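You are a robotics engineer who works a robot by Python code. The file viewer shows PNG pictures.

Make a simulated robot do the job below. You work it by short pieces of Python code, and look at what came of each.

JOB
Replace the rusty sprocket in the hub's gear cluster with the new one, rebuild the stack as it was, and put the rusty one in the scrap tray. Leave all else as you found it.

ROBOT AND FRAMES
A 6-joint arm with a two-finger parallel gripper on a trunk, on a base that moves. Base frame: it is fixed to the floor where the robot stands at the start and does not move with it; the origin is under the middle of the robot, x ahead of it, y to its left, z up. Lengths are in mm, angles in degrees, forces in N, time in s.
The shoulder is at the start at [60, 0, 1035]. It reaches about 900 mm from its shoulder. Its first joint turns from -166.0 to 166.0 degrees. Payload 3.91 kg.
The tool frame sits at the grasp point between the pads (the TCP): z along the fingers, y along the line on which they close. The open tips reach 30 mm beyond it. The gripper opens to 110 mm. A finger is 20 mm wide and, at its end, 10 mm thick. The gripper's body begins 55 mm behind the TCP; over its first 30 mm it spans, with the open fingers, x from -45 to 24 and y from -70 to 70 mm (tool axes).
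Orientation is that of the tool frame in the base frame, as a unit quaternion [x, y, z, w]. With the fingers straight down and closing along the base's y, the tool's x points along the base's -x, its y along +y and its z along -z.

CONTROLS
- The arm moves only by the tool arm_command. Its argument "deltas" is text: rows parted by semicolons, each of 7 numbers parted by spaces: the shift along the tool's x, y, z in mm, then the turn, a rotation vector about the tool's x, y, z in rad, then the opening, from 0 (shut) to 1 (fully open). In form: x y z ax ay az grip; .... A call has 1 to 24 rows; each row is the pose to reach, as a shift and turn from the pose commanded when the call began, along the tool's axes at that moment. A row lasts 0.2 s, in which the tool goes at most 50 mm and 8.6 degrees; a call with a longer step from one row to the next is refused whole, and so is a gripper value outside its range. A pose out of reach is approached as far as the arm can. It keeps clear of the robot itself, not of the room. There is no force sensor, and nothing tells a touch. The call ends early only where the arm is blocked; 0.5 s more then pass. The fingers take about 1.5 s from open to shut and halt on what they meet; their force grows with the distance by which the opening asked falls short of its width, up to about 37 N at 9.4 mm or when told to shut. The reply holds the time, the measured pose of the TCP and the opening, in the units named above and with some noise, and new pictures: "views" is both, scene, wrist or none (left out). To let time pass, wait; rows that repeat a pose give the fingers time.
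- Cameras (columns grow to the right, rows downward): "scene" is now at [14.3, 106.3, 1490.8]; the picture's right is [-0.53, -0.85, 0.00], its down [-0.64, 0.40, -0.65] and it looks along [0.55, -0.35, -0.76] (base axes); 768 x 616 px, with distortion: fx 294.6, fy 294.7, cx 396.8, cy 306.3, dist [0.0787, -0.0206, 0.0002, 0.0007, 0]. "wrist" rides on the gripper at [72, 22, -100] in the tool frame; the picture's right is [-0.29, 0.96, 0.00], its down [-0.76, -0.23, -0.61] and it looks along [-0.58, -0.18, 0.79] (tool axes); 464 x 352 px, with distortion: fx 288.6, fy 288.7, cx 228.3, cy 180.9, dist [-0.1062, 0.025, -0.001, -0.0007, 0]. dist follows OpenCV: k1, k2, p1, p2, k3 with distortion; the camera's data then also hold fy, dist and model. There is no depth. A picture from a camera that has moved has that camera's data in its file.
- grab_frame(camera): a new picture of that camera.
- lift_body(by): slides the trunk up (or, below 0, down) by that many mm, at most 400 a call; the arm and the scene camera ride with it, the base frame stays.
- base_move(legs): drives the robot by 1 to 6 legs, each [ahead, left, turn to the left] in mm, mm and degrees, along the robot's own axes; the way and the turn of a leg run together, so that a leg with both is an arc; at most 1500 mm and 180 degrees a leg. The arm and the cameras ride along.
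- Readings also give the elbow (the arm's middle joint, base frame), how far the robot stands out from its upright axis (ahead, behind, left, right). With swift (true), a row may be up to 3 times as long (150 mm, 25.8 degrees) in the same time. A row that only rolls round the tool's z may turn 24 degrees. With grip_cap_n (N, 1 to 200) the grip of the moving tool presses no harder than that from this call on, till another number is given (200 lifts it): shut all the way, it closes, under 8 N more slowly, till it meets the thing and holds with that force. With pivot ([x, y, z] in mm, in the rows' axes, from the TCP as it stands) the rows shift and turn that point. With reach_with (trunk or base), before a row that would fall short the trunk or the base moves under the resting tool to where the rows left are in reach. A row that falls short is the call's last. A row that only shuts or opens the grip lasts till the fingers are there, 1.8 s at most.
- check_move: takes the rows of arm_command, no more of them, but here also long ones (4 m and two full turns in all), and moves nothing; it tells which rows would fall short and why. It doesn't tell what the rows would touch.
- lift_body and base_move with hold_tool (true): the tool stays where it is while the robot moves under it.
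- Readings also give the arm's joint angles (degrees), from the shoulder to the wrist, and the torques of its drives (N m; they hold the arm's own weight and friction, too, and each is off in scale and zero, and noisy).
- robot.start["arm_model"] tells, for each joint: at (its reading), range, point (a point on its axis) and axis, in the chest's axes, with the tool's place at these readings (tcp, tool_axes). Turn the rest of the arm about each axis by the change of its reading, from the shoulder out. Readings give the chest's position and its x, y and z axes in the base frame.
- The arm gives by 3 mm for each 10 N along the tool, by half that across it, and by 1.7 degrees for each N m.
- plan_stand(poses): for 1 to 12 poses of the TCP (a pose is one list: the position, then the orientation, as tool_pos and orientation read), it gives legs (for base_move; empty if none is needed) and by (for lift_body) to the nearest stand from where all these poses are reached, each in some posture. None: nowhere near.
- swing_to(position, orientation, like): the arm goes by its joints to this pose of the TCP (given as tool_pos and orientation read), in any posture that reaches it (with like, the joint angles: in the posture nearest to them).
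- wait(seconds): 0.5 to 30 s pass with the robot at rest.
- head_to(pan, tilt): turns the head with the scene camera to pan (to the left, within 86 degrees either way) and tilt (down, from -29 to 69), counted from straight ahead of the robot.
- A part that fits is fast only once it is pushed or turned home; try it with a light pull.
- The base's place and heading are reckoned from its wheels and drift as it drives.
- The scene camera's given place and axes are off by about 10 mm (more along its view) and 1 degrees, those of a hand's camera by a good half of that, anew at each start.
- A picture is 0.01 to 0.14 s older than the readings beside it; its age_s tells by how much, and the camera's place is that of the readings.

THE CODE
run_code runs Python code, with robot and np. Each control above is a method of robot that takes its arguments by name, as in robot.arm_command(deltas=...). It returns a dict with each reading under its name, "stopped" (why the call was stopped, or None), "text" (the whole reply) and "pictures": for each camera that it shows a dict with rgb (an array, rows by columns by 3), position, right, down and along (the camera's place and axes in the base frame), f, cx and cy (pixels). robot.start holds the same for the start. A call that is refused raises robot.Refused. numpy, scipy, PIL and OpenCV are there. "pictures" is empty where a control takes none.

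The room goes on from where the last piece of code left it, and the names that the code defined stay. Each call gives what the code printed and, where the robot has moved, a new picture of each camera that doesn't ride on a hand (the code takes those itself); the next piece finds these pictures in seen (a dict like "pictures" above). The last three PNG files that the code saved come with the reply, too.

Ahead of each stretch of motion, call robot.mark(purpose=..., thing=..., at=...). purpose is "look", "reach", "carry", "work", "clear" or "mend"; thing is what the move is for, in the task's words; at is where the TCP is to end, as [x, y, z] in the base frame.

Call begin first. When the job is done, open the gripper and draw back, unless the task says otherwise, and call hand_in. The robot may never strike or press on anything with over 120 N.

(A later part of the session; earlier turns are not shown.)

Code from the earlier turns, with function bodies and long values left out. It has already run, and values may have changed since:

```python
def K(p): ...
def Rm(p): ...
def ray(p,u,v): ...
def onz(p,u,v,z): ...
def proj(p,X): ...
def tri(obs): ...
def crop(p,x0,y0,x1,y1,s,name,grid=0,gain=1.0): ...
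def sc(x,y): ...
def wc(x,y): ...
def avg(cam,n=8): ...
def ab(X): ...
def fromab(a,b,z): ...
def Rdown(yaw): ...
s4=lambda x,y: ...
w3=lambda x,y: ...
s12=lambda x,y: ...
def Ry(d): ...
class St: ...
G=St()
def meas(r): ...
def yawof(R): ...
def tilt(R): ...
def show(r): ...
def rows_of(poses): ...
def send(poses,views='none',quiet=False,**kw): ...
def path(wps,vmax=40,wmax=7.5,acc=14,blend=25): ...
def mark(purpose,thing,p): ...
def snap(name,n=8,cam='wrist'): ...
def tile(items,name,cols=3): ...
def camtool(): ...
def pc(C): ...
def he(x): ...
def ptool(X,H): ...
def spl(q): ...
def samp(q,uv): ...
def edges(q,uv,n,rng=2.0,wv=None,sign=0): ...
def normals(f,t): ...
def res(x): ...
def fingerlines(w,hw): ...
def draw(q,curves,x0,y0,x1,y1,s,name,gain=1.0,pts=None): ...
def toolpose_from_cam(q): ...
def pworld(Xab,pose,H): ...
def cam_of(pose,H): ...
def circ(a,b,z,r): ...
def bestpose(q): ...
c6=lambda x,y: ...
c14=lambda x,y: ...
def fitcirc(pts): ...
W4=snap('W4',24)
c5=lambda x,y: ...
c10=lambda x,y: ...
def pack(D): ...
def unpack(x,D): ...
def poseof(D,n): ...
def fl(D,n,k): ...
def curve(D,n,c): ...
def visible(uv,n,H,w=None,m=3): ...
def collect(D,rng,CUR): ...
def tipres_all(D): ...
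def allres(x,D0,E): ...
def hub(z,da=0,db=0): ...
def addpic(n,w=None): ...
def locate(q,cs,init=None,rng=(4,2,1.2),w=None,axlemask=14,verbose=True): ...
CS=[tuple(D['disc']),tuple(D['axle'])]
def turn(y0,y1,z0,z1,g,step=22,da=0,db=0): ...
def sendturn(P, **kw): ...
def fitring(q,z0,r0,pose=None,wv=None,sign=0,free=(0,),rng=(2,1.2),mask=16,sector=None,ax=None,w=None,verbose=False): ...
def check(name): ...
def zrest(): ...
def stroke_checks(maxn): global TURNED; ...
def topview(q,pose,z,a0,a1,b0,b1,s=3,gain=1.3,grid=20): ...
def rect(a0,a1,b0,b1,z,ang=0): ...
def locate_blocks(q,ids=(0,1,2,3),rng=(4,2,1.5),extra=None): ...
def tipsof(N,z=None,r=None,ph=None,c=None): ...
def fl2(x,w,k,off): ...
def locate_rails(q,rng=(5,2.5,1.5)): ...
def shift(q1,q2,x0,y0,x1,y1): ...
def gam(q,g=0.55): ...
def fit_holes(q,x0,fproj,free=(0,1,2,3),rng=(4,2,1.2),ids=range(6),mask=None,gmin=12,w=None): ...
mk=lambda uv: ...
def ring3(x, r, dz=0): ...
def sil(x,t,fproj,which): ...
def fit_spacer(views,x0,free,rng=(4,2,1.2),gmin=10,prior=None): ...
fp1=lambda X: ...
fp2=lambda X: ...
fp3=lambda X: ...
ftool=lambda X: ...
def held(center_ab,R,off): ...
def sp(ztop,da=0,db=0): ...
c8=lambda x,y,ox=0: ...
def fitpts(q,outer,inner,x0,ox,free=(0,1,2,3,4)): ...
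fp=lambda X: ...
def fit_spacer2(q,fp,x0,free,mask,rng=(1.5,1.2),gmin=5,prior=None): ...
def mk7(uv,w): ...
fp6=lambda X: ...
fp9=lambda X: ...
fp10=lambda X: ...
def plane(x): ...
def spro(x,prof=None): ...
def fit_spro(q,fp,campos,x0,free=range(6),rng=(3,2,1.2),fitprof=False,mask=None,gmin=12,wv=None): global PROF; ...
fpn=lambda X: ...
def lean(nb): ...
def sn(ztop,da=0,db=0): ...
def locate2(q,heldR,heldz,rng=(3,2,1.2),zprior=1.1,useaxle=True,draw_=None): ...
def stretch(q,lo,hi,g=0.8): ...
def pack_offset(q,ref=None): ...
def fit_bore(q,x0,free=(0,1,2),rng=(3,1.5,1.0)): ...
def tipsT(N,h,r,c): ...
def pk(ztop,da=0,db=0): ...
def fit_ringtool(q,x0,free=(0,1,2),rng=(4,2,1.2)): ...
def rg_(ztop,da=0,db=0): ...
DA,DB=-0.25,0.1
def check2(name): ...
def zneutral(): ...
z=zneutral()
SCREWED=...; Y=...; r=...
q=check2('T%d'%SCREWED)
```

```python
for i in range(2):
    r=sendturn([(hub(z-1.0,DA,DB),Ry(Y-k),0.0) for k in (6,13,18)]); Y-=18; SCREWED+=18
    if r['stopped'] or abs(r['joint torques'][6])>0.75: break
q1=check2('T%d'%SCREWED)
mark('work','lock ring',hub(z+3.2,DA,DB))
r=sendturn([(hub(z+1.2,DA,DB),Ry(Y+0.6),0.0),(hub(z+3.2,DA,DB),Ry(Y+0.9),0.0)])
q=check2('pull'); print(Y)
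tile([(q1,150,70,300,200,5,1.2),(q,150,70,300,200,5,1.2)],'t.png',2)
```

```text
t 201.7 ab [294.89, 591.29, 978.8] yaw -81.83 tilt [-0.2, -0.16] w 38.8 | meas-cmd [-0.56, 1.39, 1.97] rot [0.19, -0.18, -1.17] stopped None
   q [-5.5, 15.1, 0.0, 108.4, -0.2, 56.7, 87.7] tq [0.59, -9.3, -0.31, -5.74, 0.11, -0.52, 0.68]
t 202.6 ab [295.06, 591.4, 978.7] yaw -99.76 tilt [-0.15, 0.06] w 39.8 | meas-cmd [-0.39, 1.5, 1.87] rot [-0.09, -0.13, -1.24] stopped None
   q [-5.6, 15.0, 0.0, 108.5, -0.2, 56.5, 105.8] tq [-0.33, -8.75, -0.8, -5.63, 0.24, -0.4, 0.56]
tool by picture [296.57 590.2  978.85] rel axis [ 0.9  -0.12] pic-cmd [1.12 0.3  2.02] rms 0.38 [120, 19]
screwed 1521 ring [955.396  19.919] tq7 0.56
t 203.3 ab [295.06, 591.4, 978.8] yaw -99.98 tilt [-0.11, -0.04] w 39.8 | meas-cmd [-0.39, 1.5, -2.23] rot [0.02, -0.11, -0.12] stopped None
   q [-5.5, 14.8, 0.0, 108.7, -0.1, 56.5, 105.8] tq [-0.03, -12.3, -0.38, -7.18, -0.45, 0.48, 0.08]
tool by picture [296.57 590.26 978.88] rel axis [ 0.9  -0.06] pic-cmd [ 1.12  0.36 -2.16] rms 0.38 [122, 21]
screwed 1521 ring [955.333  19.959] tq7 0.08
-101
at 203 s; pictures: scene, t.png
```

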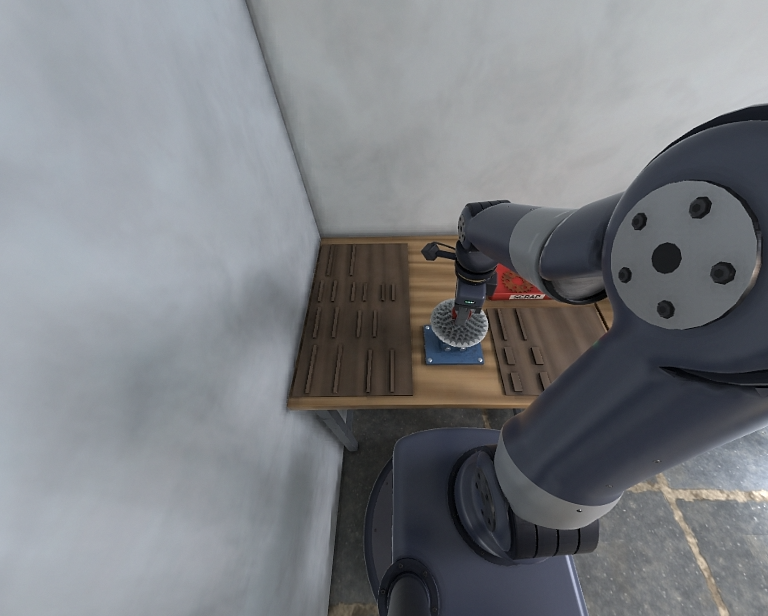

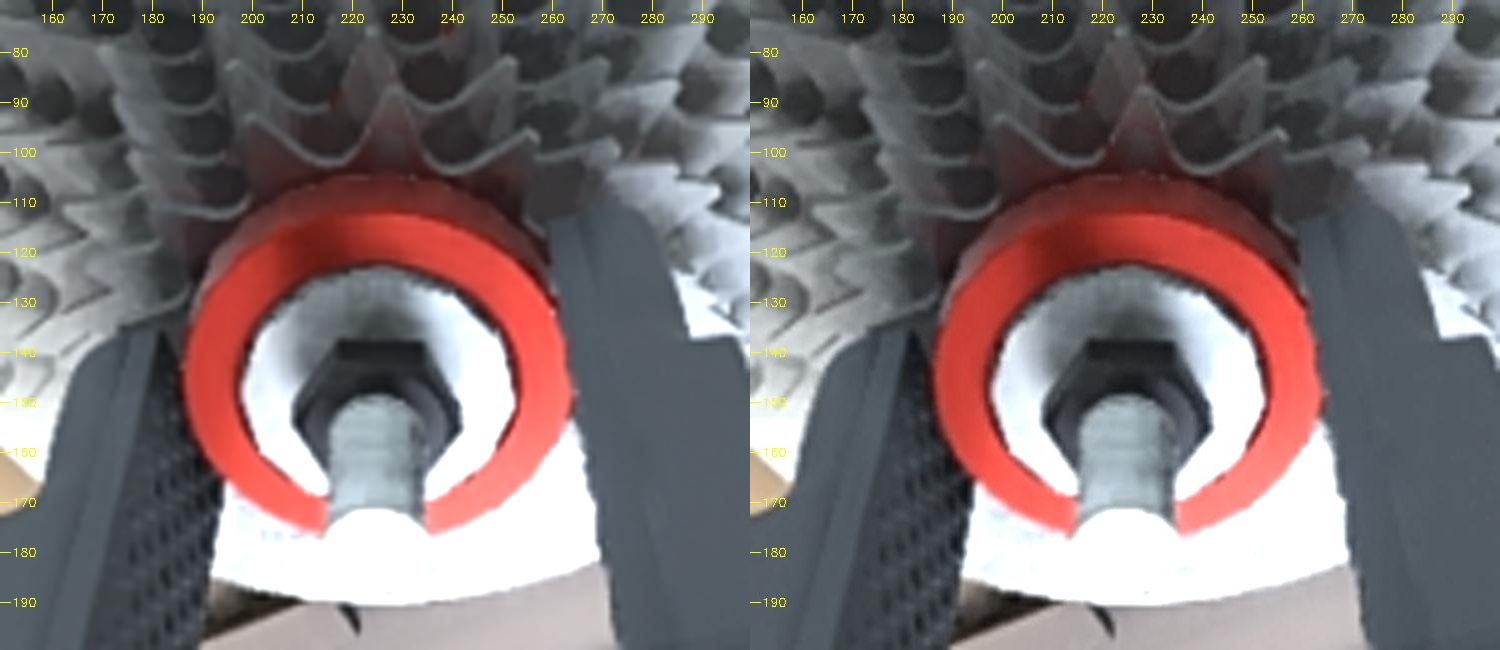

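```python
tg=fromab(296.5,590,998)
mark('clear','lock ring',fromab(225,520,1070))
r=sendturn([(hub(z,DA,DB),Ry(-100),0.0),(hub(z,DA,DB),Ry(-100),0.5),(hub(z+6,DA,DB),Ry(-97),0.55),(fromab(296.2,590,993),Ry(-92),0.6),(tg,Ry(-90),0.6)])
F1=snap('F1',24); locate(F1,CS); 
for q in (W4,F1): print(fitring(q,956,19.9,wv=(1,-.5,-.5),free=(0,1),mask=14))
r=send(path([(fromab(296.5,590,1035),Ry(-86),0.75),(fromab(225,520,1075),Ry(-45),1.0)],vmax=36,acc=14,blend=12,wmax=8.2))
F2=snap('F2',16); S9=avg('scene',16)
tile([(W4,125,0,325,185,4,1.15),(F1,125,0,325,185,4,1.15)],'t.png',2)
crop(F2,0,0,464,290,3,'w.png',20,1.1)
crop(S9,270,200,768,420,3,'s.png',20,1.3)
```

```text
t 204.8 ab [297.77, 590.18, 999.9] yaw -90.06 tilt [-0.14, 0.08] w 65.9 | meas-cmd [1.27, 0.18, 1.9] rot [-0.08, -0.14, 0.06] stopped None
   q [-5.8, 12.6, 0.0, 106.9, -0.3, 60.4, 96.2] tq [-0.72, -8.61, -0.64, -5.95, -0.11, -0.1, 0.07]
tool by picture [ 297.76  589.78 1000.25] rel axis [ 2.09 -0.55] pic-cmd [ 1.26 -0.22  2.25] rms 0.3 [139, 17]
(array([955.114,  20.033,   0.   ,   0.   ]), np.float64(0.29), 77)
(array([955.35 ,  19.991,   0.   ,   0.   ]), np.float64(0.32), 77)
t 207.1 ab [227.39, 519.91, 1076.1] yaw -45.07 tilt [0.24, 0.09] w 109.0 | meas-cmd [2.39, -0.09, 1.1] rot [-0.23, 0.11, 0.07] stopped None
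   q [8.7, -4.5, 0.0, 109.1, 0.2, 75.3, 36.6] tq [-0.11, -3.86, -0.81, -6.9, -0.18, -0.05, -0.07]
at 207 s; pictures: scene, t.png, w.png, s.png
```

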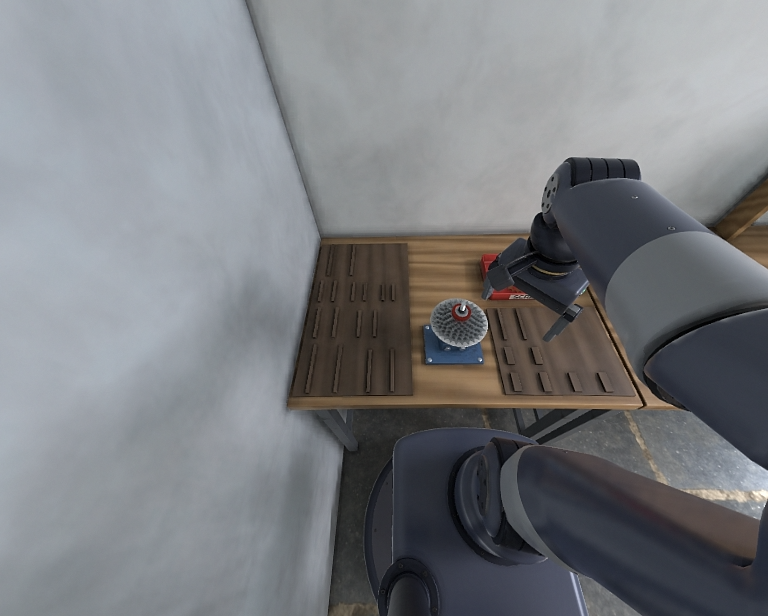

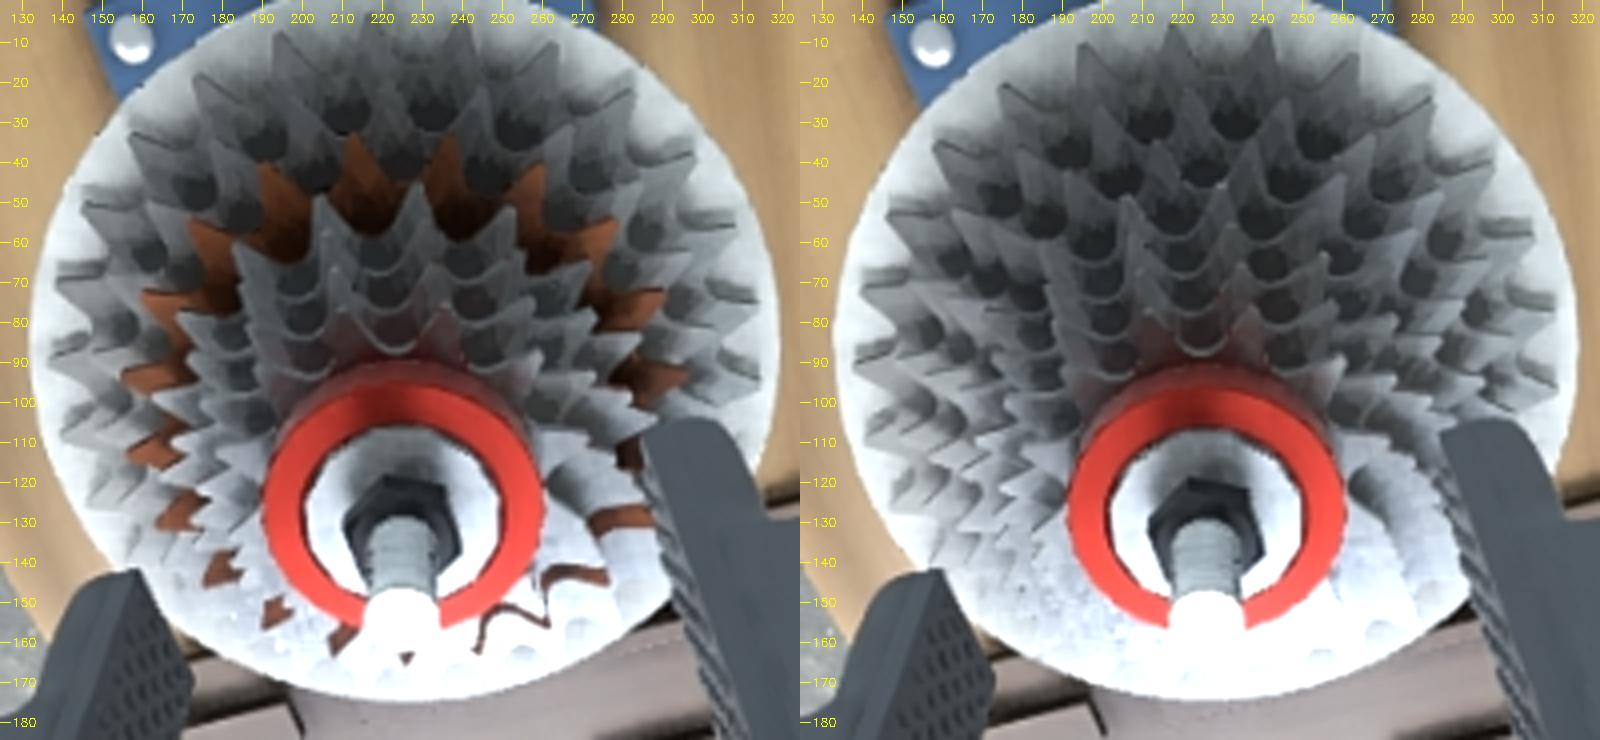

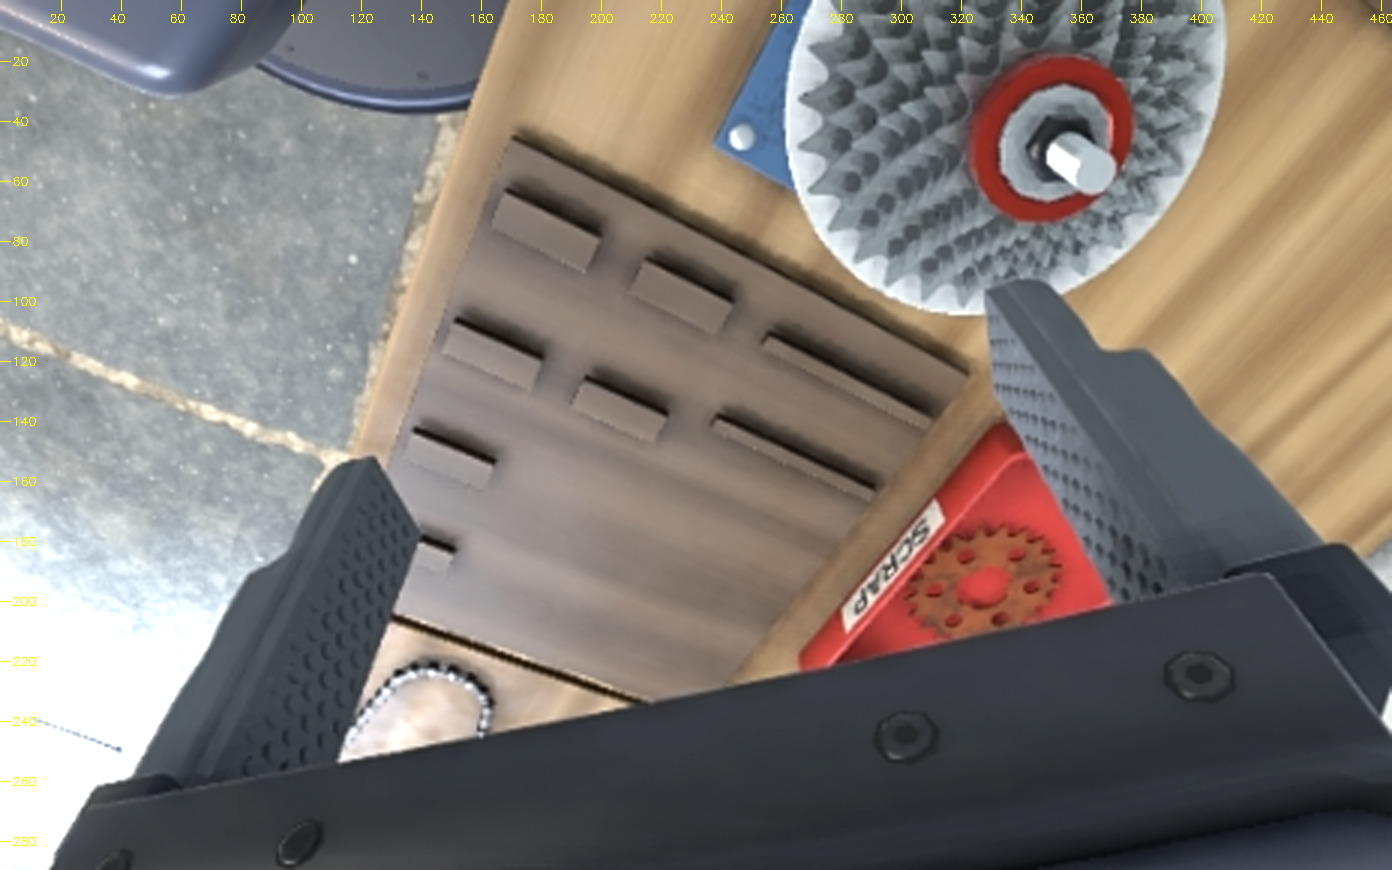

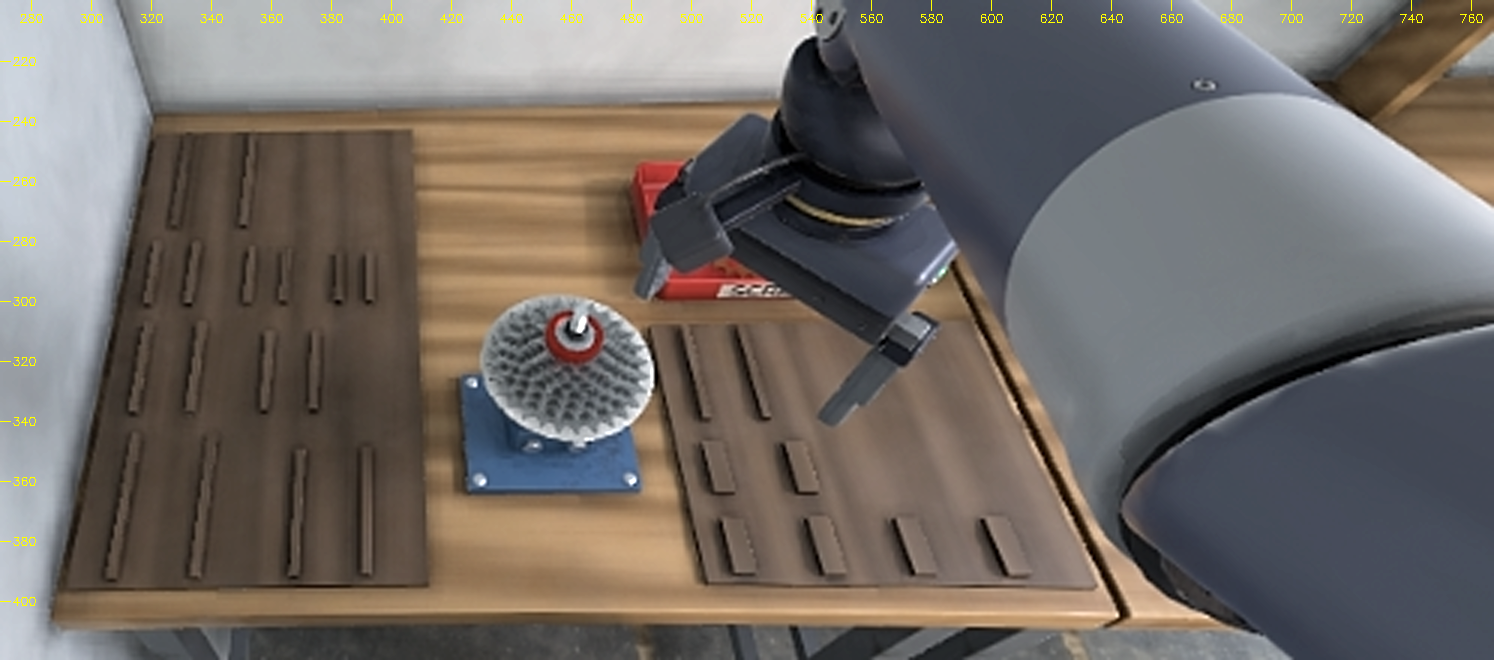

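Request:
hand_in()

```text
Handed in.
```

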